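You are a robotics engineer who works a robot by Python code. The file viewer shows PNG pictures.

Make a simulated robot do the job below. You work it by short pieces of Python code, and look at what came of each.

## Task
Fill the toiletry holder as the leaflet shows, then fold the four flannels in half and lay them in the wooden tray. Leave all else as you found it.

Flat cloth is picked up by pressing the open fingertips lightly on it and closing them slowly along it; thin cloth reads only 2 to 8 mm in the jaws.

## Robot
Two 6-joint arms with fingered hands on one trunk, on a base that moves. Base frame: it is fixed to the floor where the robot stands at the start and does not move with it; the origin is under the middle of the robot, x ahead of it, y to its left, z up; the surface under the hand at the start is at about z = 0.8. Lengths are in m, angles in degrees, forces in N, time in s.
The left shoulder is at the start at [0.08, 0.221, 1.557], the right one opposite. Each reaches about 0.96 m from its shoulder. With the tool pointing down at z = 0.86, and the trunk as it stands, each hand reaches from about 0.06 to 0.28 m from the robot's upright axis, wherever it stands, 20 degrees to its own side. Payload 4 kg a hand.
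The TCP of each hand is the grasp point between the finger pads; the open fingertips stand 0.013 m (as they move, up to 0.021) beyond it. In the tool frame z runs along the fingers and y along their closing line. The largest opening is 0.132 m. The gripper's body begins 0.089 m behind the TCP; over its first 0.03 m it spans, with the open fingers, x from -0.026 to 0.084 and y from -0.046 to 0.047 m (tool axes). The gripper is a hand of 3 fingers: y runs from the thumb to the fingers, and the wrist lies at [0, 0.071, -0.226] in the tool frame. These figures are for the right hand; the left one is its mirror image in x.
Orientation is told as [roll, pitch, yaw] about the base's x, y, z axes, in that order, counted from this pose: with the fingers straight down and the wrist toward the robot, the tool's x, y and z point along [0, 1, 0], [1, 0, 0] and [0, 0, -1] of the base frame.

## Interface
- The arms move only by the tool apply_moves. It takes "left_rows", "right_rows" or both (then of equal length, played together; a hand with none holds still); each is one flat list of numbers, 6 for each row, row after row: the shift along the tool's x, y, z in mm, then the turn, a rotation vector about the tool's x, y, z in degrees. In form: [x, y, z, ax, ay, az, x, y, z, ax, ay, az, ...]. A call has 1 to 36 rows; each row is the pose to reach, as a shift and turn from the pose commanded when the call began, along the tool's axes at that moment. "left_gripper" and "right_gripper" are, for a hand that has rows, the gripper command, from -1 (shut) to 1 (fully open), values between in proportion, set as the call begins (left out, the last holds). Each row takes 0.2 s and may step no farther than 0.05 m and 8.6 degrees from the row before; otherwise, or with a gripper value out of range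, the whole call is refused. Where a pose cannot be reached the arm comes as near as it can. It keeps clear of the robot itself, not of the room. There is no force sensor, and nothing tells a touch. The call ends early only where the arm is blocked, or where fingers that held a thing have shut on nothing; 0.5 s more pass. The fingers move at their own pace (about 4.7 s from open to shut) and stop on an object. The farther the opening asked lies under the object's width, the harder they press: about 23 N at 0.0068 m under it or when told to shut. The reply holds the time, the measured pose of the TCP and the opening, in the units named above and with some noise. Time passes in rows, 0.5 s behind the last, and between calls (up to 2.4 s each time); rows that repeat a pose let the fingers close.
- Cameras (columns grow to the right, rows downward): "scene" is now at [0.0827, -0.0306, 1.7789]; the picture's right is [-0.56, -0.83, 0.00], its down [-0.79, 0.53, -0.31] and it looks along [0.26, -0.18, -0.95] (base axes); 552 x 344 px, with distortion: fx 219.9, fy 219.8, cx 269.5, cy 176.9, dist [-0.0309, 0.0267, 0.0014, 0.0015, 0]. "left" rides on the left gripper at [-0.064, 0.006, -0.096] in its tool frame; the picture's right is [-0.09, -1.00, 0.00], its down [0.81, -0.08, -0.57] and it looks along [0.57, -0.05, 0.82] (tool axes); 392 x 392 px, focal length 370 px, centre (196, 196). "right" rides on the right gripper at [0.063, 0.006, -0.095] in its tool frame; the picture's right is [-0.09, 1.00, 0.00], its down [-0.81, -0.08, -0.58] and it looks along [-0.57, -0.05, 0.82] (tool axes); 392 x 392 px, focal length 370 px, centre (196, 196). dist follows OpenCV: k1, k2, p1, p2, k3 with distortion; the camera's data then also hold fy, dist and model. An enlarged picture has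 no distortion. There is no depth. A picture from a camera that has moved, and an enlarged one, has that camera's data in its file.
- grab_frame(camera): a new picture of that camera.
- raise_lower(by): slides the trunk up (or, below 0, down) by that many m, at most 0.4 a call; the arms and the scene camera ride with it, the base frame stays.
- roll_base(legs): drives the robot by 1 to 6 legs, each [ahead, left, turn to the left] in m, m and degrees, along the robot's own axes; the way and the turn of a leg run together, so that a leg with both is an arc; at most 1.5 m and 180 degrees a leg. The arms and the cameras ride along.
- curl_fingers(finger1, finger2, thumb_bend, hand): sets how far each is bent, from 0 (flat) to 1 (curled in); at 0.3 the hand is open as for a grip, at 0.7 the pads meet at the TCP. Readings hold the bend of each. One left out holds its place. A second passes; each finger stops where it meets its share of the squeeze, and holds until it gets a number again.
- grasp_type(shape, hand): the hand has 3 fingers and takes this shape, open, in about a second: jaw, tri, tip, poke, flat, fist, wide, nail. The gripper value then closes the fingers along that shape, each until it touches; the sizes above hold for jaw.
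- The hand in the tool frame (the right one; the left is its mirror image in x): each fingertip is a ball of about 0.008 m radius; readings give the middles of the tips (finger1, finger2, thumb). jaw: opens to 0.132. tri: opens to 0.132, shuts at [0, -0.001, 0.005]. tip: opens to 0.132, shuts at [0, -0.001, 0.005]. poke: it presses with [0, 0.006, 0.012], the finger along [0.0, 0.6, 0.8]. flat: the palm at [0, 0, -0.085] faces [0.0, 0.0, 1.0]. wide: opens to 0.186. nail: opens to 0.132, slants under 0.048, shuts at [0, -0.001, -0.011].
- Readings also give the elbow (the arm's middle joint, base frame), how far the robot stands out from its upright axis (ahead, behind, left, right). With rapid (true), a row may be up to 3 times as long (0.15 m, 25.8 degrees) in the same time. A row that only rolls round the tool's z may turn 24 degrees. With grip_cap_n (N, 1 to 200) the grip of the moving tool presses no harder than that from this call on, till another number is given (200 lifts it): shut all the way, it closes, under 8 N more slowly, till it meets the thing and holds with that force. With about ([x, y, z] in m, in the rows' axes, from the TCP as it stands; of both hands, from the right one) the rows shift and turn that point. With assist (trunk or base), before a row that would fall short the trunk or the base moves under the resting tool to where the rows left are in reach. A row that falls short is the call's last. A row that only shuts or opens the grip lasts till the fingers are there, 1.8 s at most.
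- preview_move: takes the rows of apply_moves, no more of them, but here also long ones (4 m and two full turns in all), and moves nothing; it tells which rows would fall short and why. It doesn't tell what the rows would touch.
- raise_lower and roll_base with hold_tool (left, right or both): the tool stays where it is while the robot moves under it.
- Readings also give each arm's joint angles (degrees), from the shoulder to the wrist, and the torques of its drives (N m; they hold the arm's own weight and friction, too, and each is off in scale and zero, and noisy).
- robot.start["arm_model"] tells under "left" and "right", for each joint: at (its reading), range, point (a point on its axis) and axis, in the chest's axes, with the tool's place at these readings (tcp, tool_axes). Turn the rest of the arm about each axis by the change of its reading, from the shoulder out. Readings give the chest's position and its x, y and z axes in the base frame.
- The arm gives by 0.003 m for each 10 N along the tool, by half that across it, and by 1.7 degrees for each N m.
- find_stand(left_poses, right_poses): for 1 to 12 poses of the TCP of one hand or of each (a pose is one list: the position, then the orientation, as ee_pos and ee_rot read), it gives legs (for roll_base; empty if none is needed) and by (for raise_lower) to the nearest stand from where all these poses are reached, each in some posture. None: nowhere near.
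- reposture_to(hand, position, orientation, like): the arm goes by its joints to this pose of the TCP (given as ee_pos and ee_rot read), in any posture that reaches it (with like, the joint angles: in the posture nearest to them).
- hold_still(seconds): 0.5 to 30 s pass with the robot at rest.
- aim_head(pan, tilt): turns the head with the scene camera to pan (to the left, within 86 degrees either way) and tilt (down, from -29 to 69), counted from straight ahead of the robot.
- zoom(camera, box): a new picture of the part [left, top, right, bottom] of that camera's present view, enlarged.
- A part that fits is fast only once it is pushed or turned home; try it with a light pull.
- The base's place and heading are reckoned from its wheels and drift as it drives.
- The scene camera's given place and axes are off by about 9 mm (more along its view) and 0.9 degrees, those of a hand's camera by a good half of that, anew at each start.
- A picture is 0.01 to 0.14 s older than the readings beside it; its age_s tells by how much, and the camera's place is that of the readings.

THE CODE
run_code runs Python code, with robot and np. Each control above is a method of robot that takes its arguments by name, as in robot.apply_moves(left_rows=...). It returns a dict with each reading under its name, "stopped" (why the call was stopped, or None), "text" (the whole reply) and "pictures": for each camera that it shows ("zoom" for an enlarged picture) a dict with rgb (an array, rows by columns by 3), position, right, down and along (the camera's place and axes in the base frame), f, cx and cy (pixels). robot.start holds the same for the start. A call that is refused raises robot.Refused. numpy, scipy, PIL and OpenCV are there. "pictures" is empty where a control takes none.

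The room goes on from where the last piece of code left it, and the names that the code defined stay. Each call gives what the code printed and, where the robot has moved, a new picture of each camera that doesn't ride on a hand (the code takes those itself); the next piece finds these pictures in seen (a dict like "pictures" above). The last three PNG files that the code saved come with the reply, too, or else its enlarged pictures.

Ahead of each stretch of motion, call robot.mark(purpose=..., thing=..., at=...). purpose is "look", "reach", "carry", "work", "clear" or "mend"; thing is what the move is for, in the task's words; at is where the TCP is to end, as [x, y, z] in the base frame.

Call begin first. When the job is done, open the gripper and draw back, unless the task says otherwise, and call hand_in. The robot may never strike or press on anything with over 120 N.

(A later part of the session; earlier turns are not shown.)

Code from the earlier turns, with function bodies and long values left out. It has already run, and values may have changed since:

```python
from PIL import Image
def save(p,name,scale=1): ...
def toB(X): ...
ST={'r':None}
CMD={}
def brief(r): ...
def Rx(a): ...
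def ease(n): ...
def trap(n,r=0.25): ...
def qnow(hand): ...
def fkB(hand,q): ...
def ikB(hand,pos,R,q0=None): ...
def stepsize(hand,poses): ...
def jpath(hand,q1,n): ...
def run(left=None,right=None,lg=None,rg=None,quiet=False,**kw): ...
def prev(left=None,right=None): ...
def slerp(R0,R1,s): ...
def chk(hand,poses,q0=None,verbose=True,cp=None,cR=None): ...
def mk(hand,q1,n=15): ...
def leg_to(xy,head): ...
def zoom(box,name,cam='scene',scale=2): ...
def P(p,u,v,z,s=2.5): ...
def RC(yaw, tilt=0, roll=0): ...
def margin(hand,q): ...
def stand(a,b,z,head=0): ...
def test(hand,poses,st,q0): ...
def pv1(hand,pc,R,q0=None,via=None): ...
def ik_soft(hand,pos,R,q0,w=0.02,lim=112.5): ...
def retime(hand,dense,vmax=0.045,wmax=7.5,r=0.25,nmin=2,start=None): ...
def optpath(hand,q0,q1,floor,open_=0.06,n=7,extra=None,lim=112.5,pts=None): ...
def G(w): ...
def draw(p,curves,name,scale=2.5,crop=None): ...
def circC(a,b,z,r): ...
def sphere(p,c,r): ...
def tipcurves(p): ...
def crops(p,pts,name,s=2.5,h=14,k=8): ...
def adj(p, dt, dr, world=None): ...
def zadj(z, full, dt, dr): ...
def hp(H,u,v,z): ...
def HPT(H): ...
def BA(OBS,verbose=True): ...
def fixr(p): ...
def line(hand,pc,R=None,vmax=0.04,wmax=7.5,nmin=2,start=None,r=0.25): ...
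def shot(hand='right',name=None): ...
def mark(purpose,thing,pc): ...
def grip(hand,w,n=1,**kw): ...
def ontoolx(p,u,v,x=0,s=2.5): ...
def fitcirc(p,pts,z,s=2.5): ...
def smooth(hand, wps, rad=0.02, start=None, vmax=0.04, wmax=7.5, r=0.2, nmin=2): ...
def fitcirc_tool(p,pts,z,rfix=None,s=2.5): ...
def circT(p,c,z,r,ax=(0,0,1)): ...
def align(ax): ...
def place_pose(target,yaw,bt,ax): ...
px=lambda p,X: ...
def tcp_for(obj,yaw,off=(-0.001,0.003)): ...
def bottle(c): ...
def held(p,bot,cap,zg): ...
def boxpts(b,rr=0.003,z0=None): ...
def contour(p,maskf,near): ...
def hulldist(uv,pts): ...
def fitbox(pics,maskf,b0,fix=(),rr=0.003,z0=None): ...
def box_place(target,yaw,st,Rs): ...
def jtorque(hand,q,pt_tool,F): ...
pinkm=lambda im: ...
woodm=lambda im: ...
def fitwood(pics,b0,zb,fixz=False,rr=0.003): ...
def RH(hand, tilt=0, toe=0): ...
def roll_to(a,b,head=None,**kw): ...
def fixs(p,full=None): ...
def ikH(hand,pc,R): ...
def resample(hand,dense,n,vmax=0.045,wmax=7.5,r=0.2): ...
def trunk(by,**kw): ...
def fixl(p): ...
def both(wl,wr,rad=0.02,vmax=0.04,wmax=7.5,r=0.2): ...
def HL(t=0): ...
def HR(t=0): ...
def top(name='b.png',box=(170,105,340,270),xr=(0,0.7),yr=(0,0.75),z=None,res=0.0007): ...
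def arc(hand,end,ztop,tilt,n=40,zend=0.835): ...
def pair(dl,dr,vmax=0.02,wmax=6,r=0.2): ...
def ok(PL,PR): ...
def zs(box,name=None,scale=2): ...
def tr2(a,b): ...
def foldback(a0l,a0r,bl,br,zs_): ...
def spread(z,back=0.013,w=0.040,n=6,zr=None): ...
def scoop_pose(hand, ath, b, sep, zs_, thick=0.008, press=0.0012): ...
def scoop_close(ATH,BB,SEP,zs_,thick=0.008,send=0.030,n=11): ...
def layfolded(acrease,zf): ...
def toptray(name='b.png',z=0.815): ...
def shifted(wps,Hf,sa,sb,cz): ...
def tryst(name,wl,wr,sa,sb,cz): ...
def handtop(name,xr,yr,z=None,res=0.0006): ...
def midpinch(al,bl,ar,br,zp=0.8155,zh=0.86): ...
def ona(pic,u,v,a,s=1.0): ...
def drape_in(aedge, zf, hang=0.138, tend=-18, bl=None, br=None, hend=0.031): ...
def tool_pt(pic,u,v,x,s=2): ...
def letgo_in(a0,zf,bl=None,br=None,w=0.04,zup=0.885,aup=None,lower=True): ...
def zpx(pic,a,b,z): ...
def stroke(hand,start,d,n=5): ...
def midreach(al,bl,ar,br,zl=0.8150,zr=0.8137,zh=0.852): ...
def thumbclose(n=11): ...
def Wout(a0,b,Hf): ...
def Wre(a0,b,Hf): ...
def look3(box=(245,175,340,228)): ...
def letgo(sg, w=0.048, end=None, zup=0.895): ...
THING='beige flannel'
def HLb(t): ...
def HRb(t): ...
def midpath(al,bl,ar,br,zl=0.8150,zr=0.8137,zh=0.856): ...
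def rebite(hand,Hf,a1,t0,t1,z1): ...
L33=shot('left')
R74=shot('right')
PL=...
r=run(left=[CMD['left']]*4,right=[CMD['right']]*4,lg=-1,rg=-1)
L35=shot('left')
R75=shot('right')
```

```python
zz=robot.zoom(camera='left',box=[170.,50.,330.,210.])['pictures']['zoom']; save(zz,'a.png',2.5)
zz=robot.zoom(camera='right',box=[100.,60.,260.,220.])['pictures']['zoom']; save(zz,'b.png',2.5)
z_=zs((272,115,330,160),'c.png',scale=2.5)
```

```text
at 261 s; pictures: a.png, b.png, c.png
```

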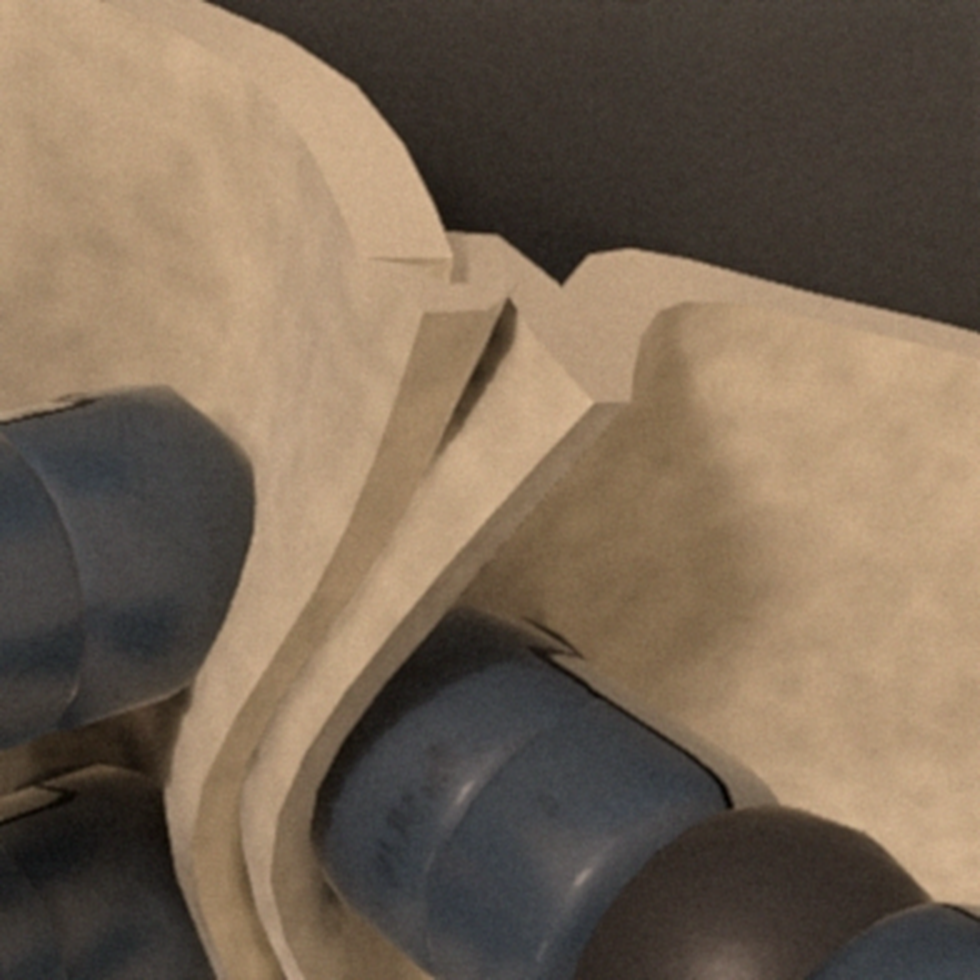

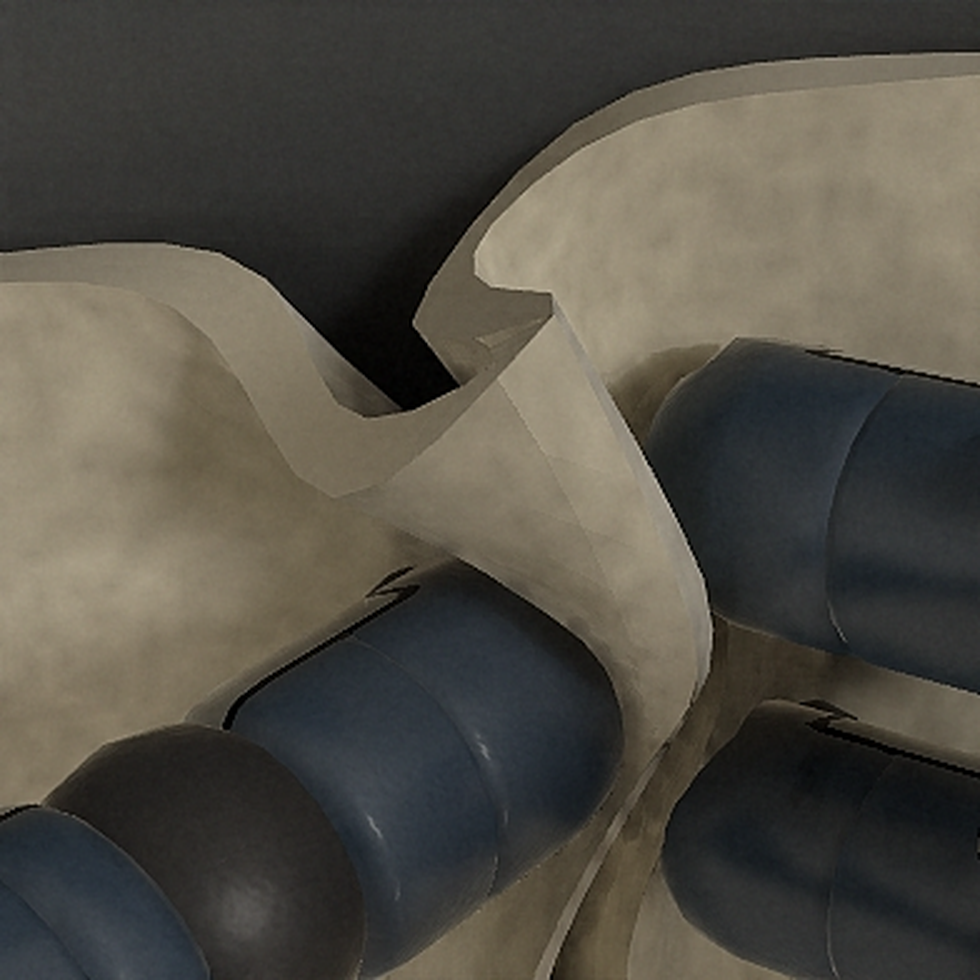

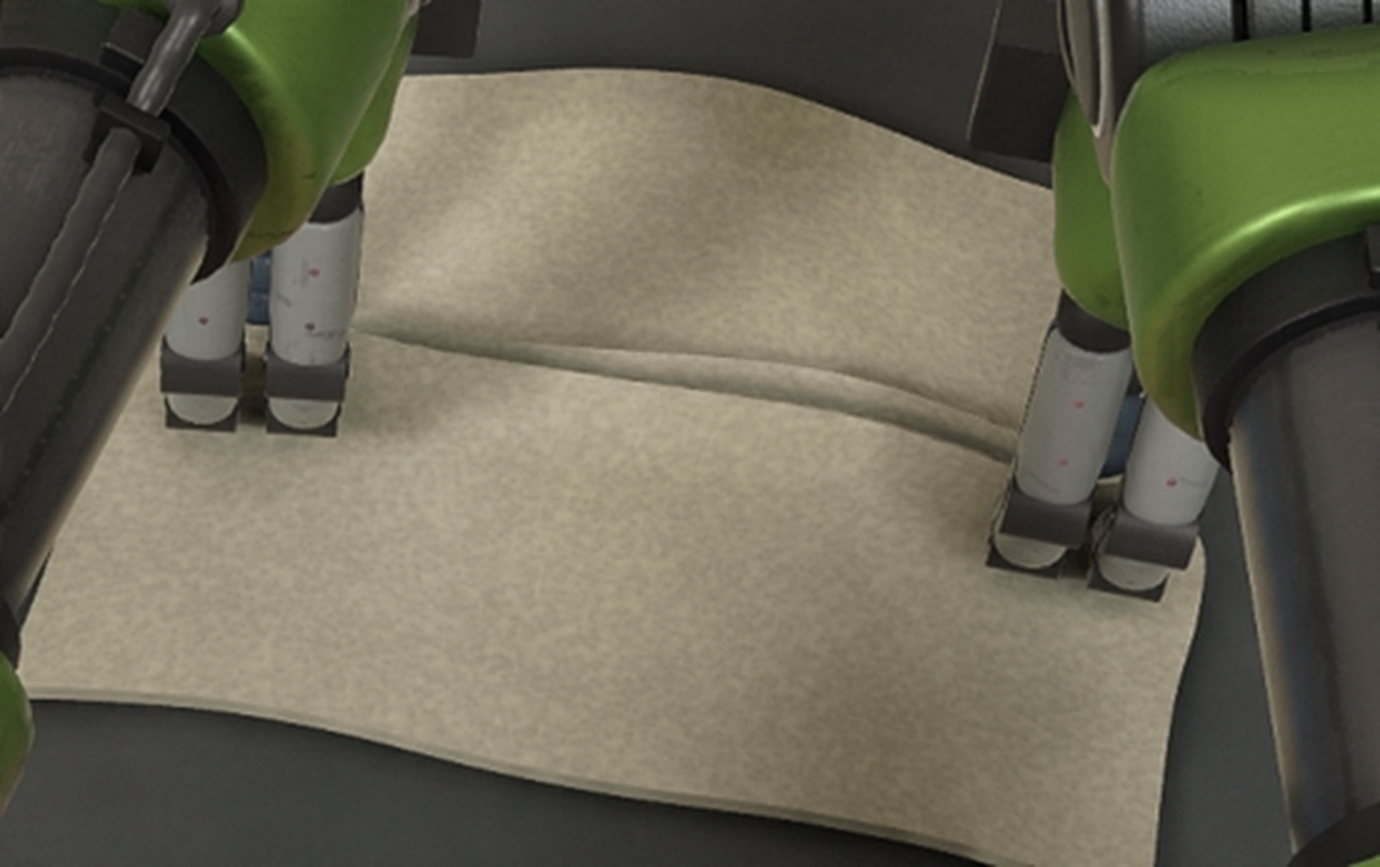

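```python
mark('work',THING,(0.43,0.339,1.0))
PL,PR=both([((0.4935,0.339,0.835),HLb(0.5)),((0.485,0.339,0.960),HL(0)),((0.425,0.333,0.998),HL(0))],
           [((0.4985,0.141,0.835),HRb(0)),((0.490,0.141,0.960),HR(0)),((0.430,0.134,0.997),HR(0))],rad=[0.005,0.03],vmax=0.02,r=0.3)
chk('left',PL); chk('right',PR)
if ok(PL,PR): r=run(left=PL,right=PR); print(r['left_fingertips'],r['right_fingertips'])
Lc,Rc,z2=look3(box=(250,90,350,165))
```

```text
left worst 0.0000 min [ -12.   37.    0.   54.  -14.  -90. -167.] max [ -11.   41.    0.   92.  -10.  -57. -158.] maxstep [0. 1. 0. 4. 1. 3. 1.]
right worst 0.0000 min [ -14.   38.    0.   52.  -13.  -89. -165.] max [ -13.   43.    0.   90.  -12.  -54. -161.] maxstep [0. 2. 0. 5. 0. 3. 0.]
t=264.5 stopped=None
 left C=[0.4252 0.3275 0.9978] rot=[-0.3, -0.2, 162.5] w=0.0080 q=[-13.3, 36.4, 0.0, 92.9, -11.5, -90.7, -166.5]
 right C=[0.4286 0.1321 0.9982] rot=[-0.6, 0.2, 153.4] w=0.0135 q=[-14.0, 36.7, 0.0, 92.4, -11.5, -90.1, -165.2]
 base [-0.1546, 0.3038, -22.2] chest z 1.318
  err left [ 0.2 -5.5 -0.2] mm 0.4 deg
  err right [-1.4 -1.9  1.2] mm 0.9 deg
[[-0.0122, 0.0041, 0.004], [0.012, 0.0029, 0.0038], [0.0001, -0.0147, 0.0019]] [[0.0123, 0.01, 0.0031], [-0.0121, 0.009, 0.003], [0.0001, -0.008, -0.0001]]
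at 266 s; pictures: scene, b.png, a.png
```

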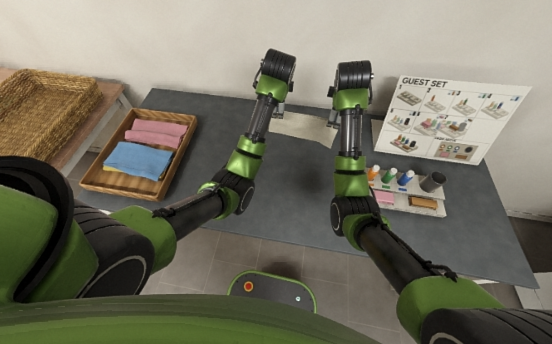

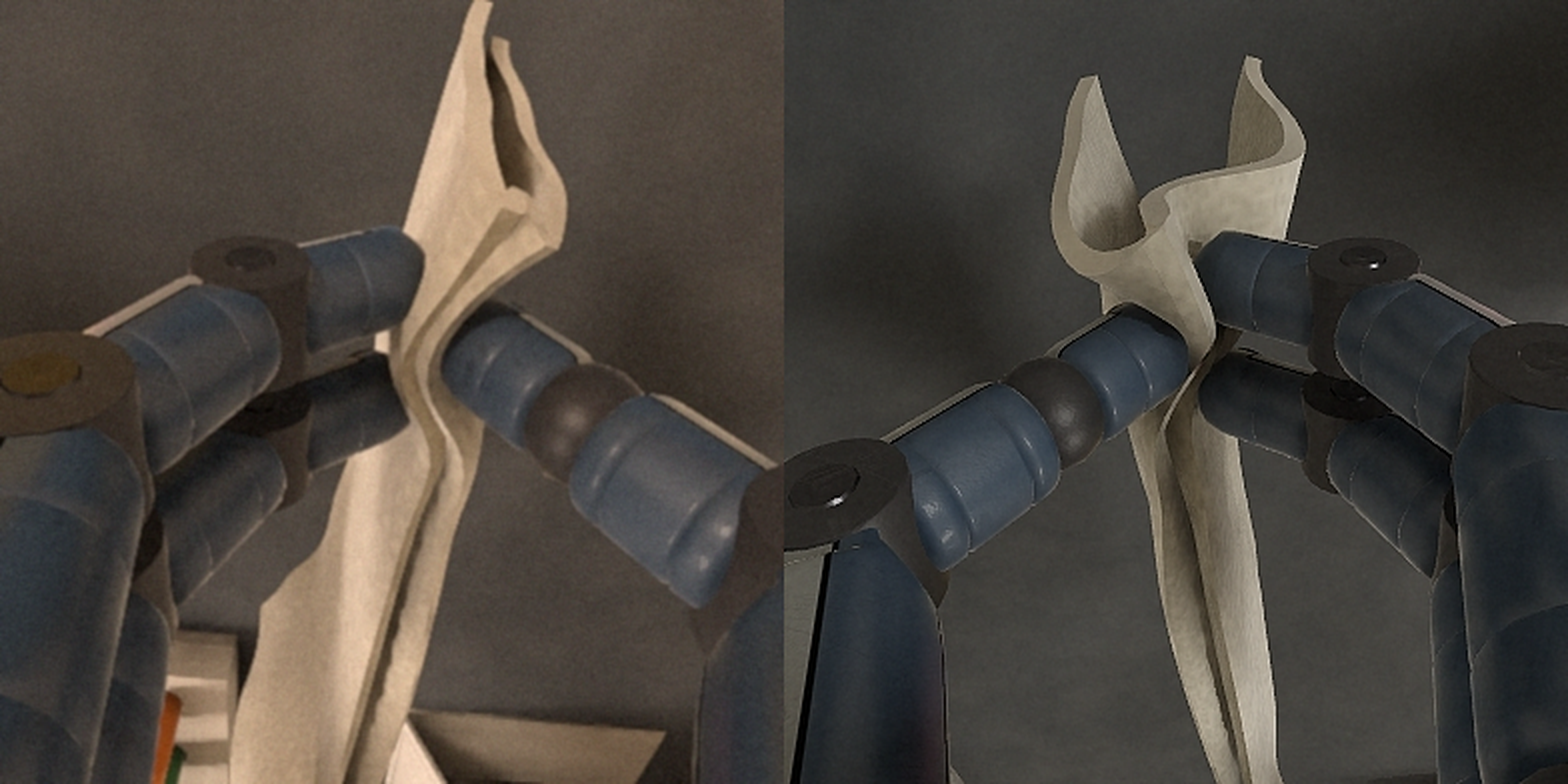

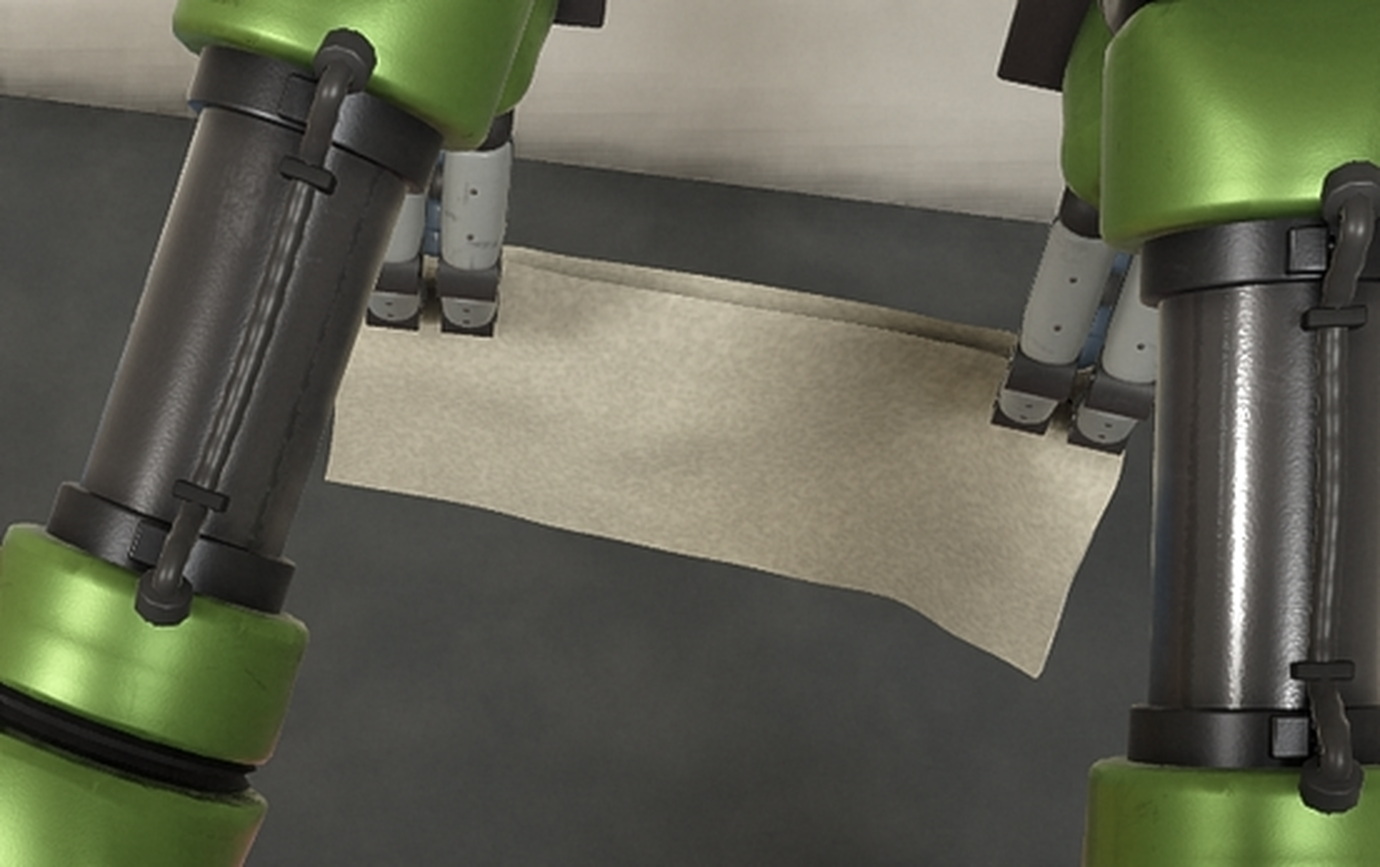

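```python
cl_,cr_=tr2((z2,326,479,2.5),(Lc,482,0,2)),tr2((z2,1038,678,2.5),(Rc,469,57,2)); print(cl_,cr_)
print([ona(z2,u,v,0.425,2.5) for u,v in ((500,510),(700,560),(890,597))])
if min(cl_[0][2],cr_[0][2])>0.853:
    mark('carry',THING,(0.43,0.96,0.998))
    r=roll_to(-0.257,0.855); print(brief(r))
    Z50=top('a.png',box=(205,90,375,260),xr=(0.03,0.55),yr=(0.63,1.08),z=0.82,res=0.0005)
    handtop('b.png',(0.25,0.55),(0.68,1.05),z=0.82,res=0.0005)
```

```text
(array([0.4434, 0.3662, 0.8729]), np.float64(0.001)) (array([0.4057, 0.1121, 0.8784]), np.float64(0.0014))
[array([0.425 , 0.3   , 0.8939]), array([0.425 , 0.2297, 0.8855]), array([0.425 , 0.1639, 0.883 ])]
base C [-0.2594  0.8441] -22.0 None
t=269.3 stopped=None
 left C=[0.4216 0.9509 0.9981] rot=[-0.4, -0.2, 162.5] w=0.0080 q=[-13.3, 36.5, 0.0, 92.7, -11.5, -90.7, -166.5]
 right C=[0.4248 0.7556 0.9981] rot=[-0.7, 0.2, 153.4] w=0.0135 q=[-14.0, 36.7, 0.0, 92.4, -11.5, -90.1, -165.2]
 base [0.0803, 0.8794, -22.0] chest z 1.318
at 270 s; pictures: scene, a.png, b.png
```

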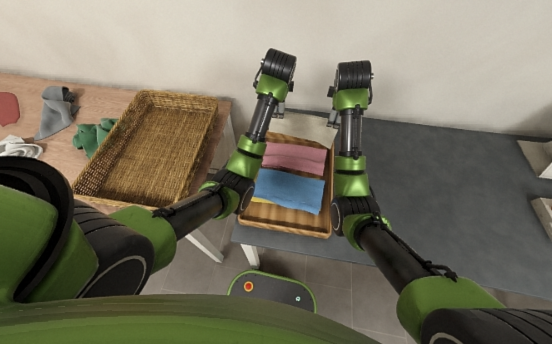

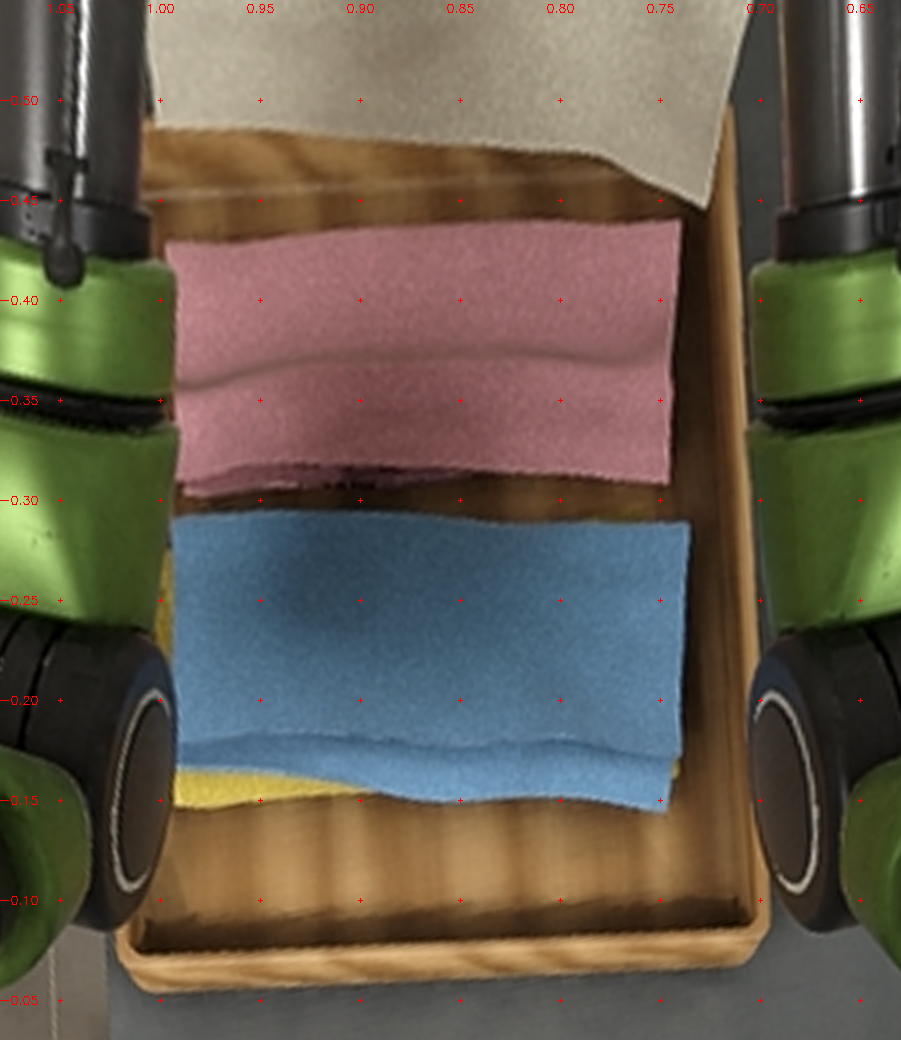

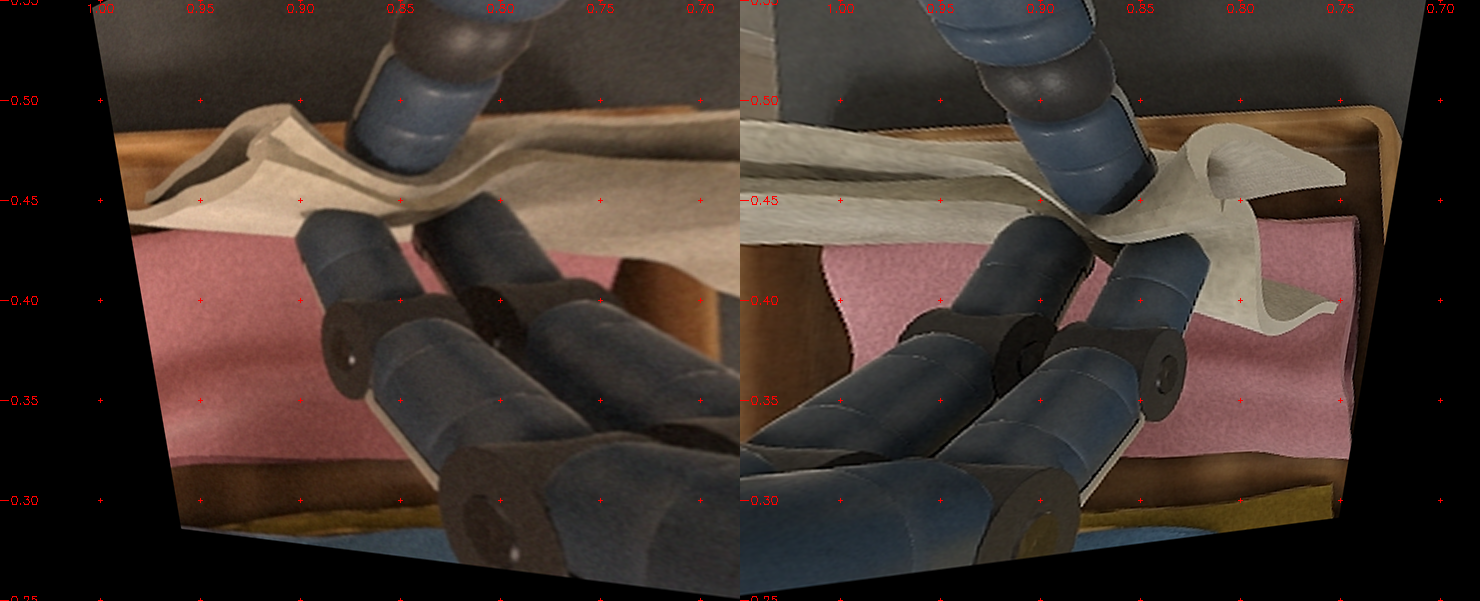

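```python
BLt,BRt=0.9625,0.7635
WL=[((0.426,BLt,0.966),HL(-8)),((0.422,BLt,0.944),HL(-10)),((0.390,BLt,0.922),HL(-12)),((0.357,BLt,0.882),HL(-16)),((0.328,BLt,0.852),HL(-22))]
WR=[((0.447,BRt,0.966),HR(-10)),((0.443,BRt,0.942),HR(-12)),((0.403,BRt,0.920),HR(-13)),((0.365,BRt,0.881),HR(-16)),((0.334,BRt,0.851),HR(-22))]
mark('carry',THING,(0.328,BLt,0.852))
PL,PR=both(WL,WR,rad=0.008,vmax=0.015,r=0.2)
chk('left',PL); chk('right',PR); print(len(PL), ST['r']['left_elbow'],ST['r']['right_elbow'])
if ok(PL,PR): r=run(left=PL,right=PR)
Lc,Rc,z2=look3(box=(245,120,345,195))
Z51=top('c.png',box=(235,110,350,200),xr=(0.25,0.52),yr=(0.68,1.06),z=0.828,res=0.0004)
```

```text
left worst 0.0000 min [ -17.    1.    0.   92.  -22.  -89. -167.] max [ -12.   36.    0.  111.  -11.  -54. -154.] maxstep [1. 3. 0. 2. 2. 4. 2.]
right worst 0.0000 min [ -22.    3.    0.   90.  -28.  -89. -164.] max [ -14.   37.    0.  108.  -13.  -55. -149.] maxstep [1. 3. 0. 2. 2. 5. 2.]
17 [0.445, 0.909, 1.039] [0.325, 0.611, 1.04]
t=274.0 stopped=None
 left C=[0.3274 0.9593 0.8519] rot=[1.9, 21.5, 162.6] w=0.0082 q=[-18.0, 0.9, 0.0, 111.1, -22.7, -54.4, -154.0]
 right C=[0.3332 0.7643 0.8524] rot=[-2.8, 22.2, 153.0] w=0.0122 q=[-21.0, 2.3, 0.0, 109.4, -26.0, -54.4, -149.7]
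 base [0.0805, 0.8797, -22.0] chest z 1.318
  err left [-0.6 -3.2 -0.1] mm 0.6 deg
  err right [-0.8  0.8  1.4] mm 1.3 deg
at 274 s; pictures: scene, b.png, a.png, c.png
```

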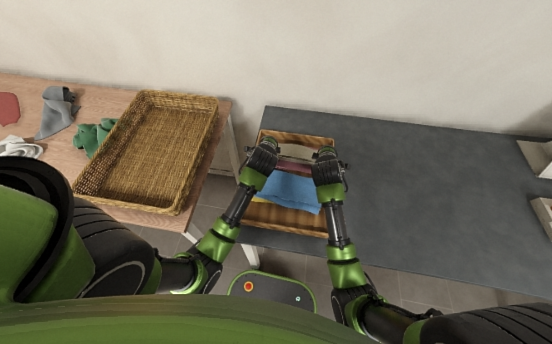

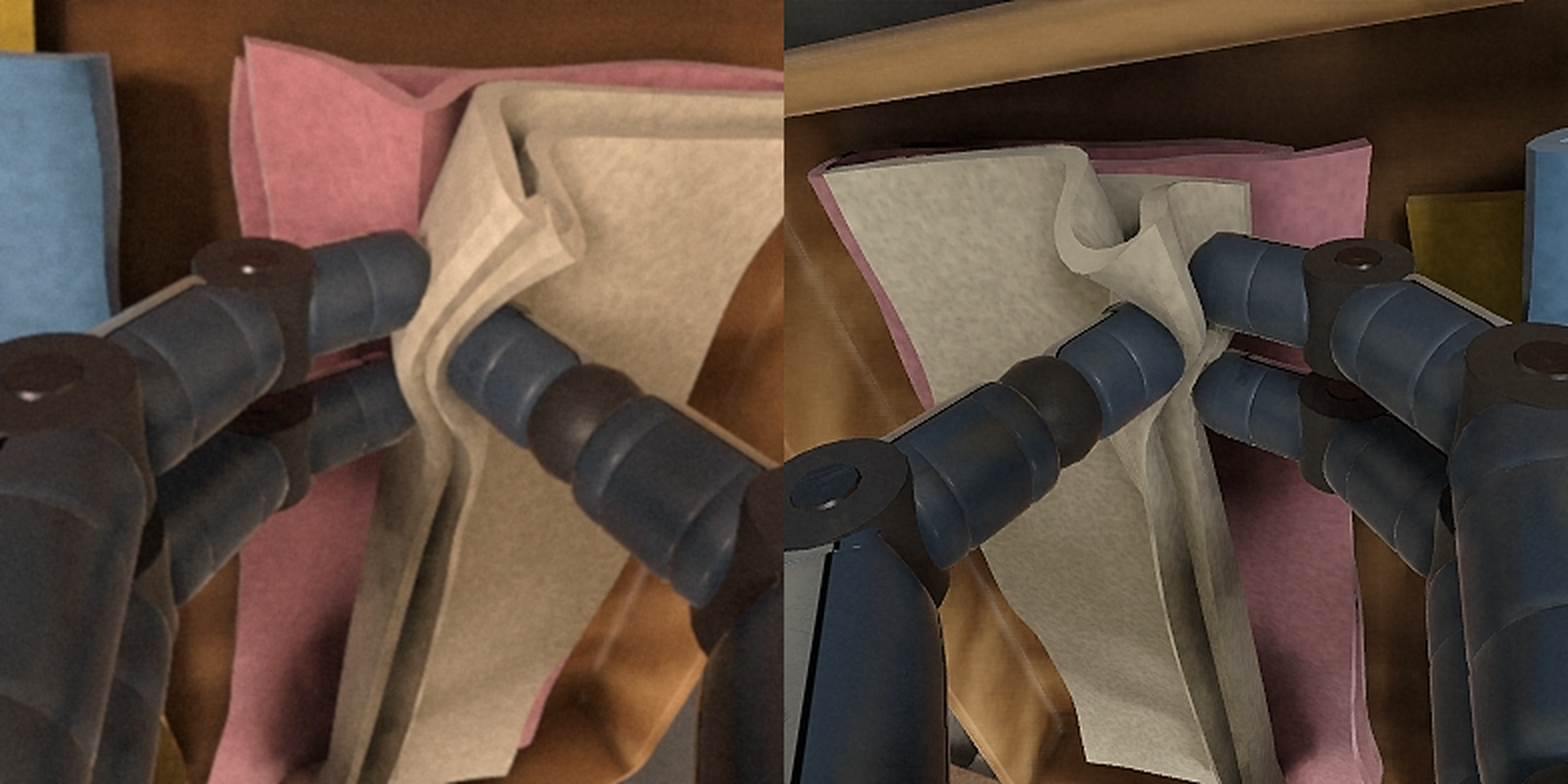

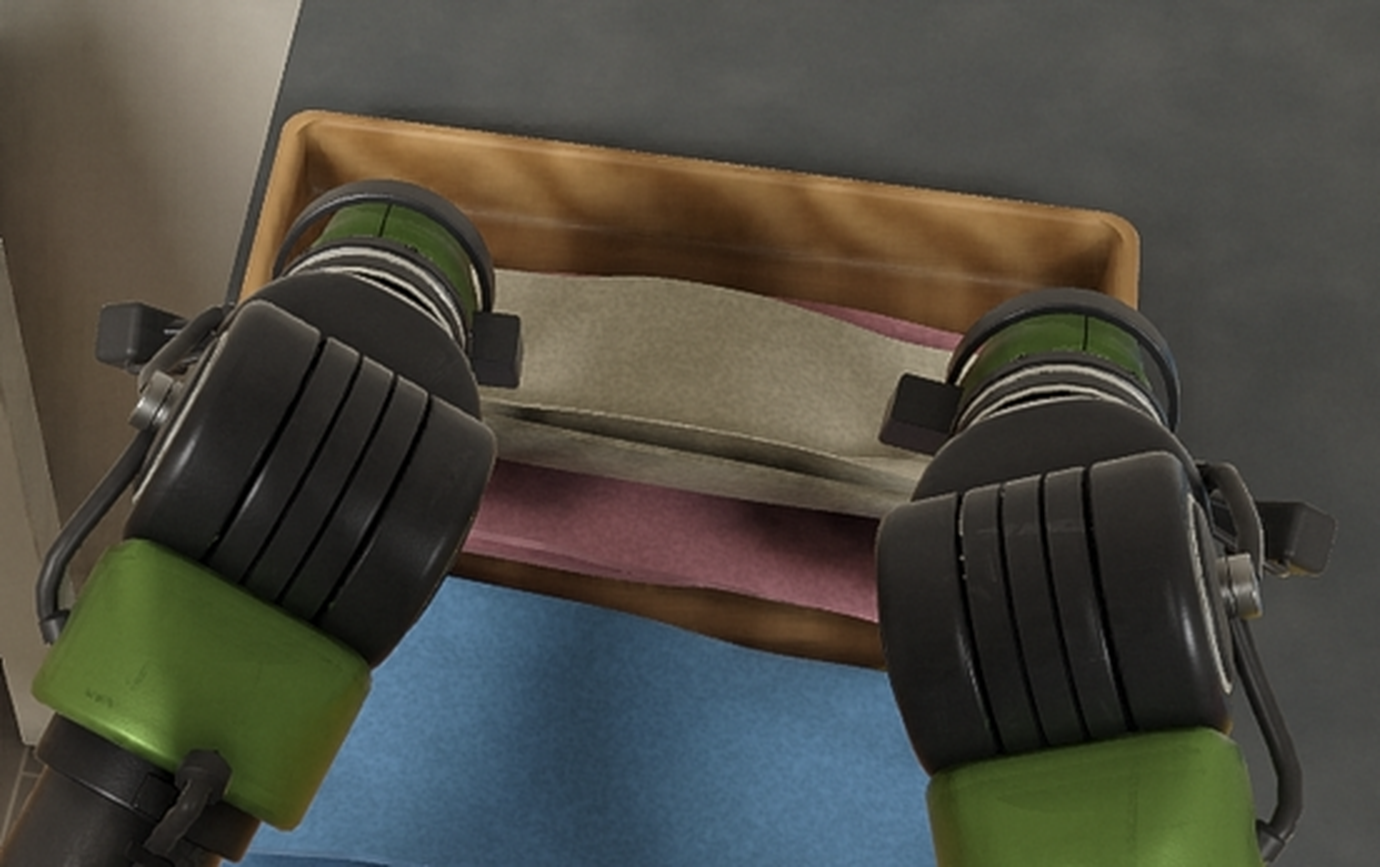

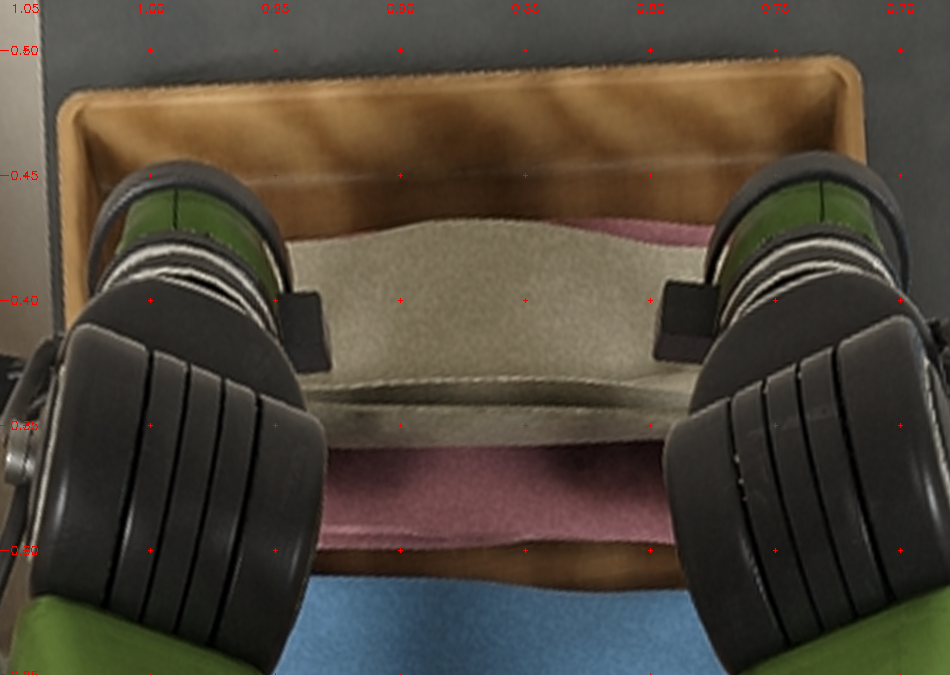

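```python
zz=robot.zoom(camera='right',box=[0.,30.,150.,180.])['pictures']['zoom']; im=zz['rgb'].astype(float); Image.fromarray((255*(im/255)**0.6).astype(np.uint8)).resize((980,980),Image.LANCZOS).save('a.png')
zz=robot.zoom(camera='right',box=[90.,282.,200.,392.])['pictures']['zoom']; im=zz['rgb'].astype(float); i1=(255*(im/255)**0.6).astype(np.uint8)
zz=robot.zoom(camera='left',box=[200.,282.,310.,392.])['pictures']['zoom']; im=zz['rgb'].astype(float); i2=(255*(im/255)**0.6).astype(np.uint8)
Image.fromarray(np.hstack([i2,i1])).resize((1568,784),Image.LANCZOS).save('b.png')
handtop('c.png',(0.27,0.48),(0.70,1.04),z=0.828,res=0.00045);
```

```text
at 274 s; pictures: a.png, b.png, c.png
```

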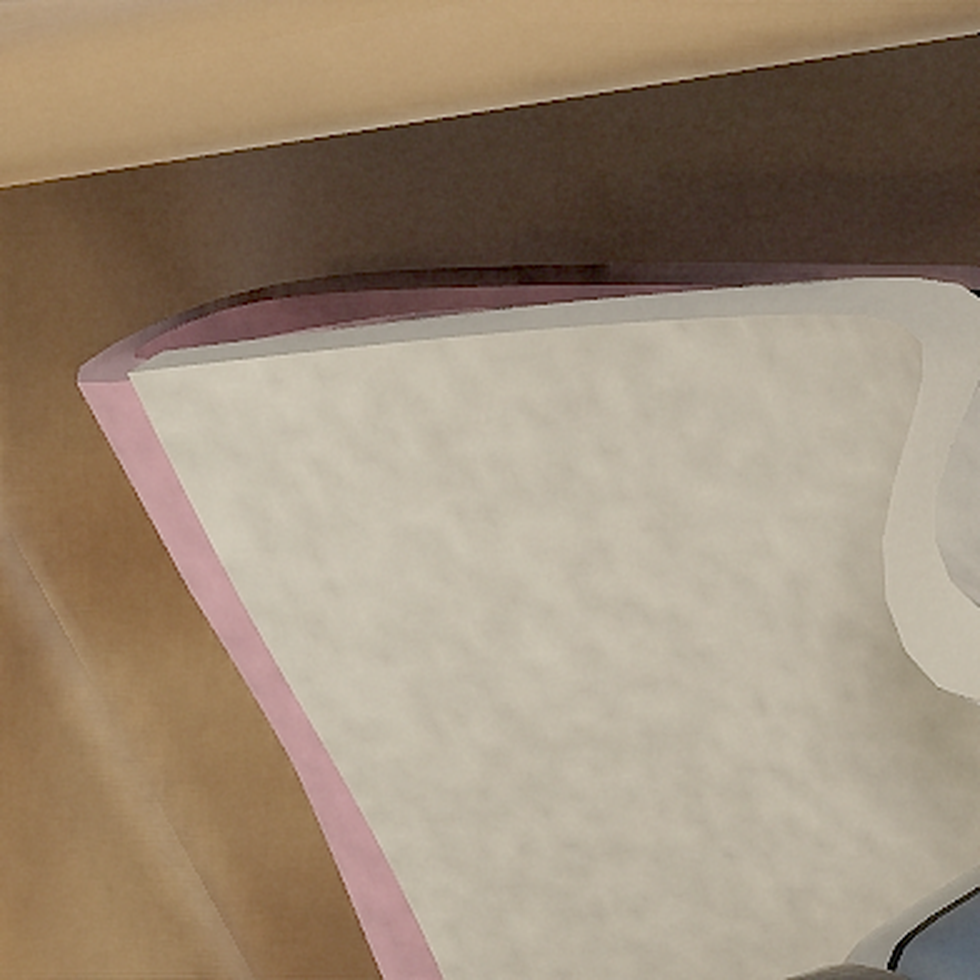

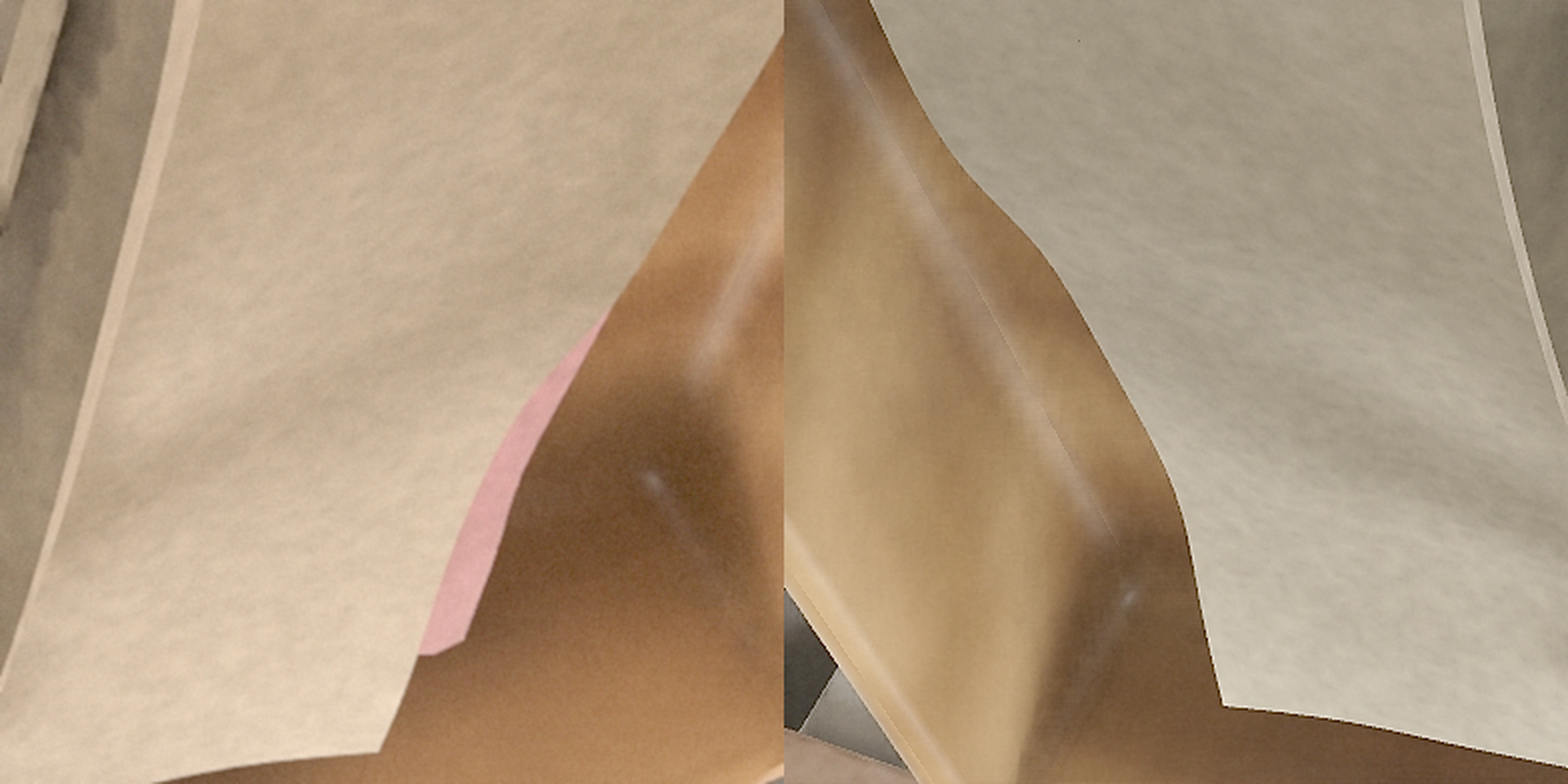

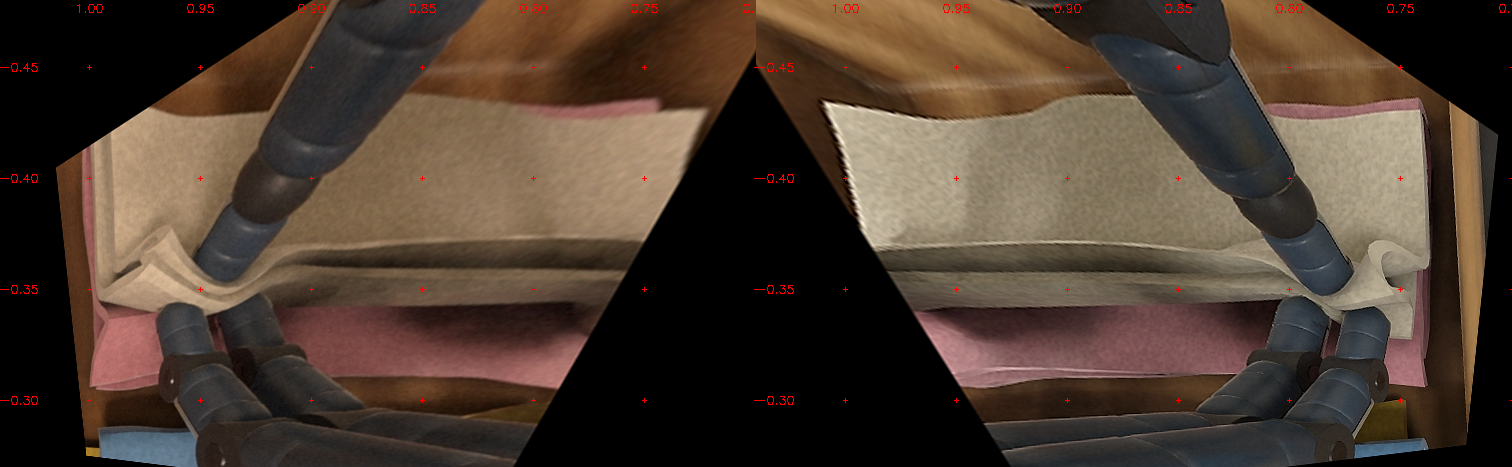

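```python
mark('clear',THING,(0.315,BLt,0.915))
r=letgo(-1,w=0.045,end={'left':(0.315,BLt,0.915),'right':(0.320,BRt,0.915)},zup=0.91)
Lc,Rc,z2=look3(box=(240,115,350,200))
handtop('c.png',(0.25,0.48),(0.70,1.04),z=0.828,res=0.00045);
```

```text
t=277.4 stopped=None
 left C=[0.3147 0.9596 0.9153] rot=[-0.2, -1.1, 162.5] w=0.0454 q=[-15.4, 16.8, 0.0, 109.9, -12.5, -89.4, -164.4]
 right C=[0.3188 0.7628 0.9167] rot=[-0.3, -0.8, 153.3] w=0.0446 q=[-17.9, 17.9, 0.0, 108.5, -13.9, -89.2, -161.7]
 base [0.0805, 0.8797, -22.0] chest z 1.318
  err left [-0.3 -2.9  0.3] mm 0.3 deg
  err right [-1.2 -0.7  1.7] mm 0.7 deg
at 277 s; pictures: scene, b.png, a.png, c.png
```

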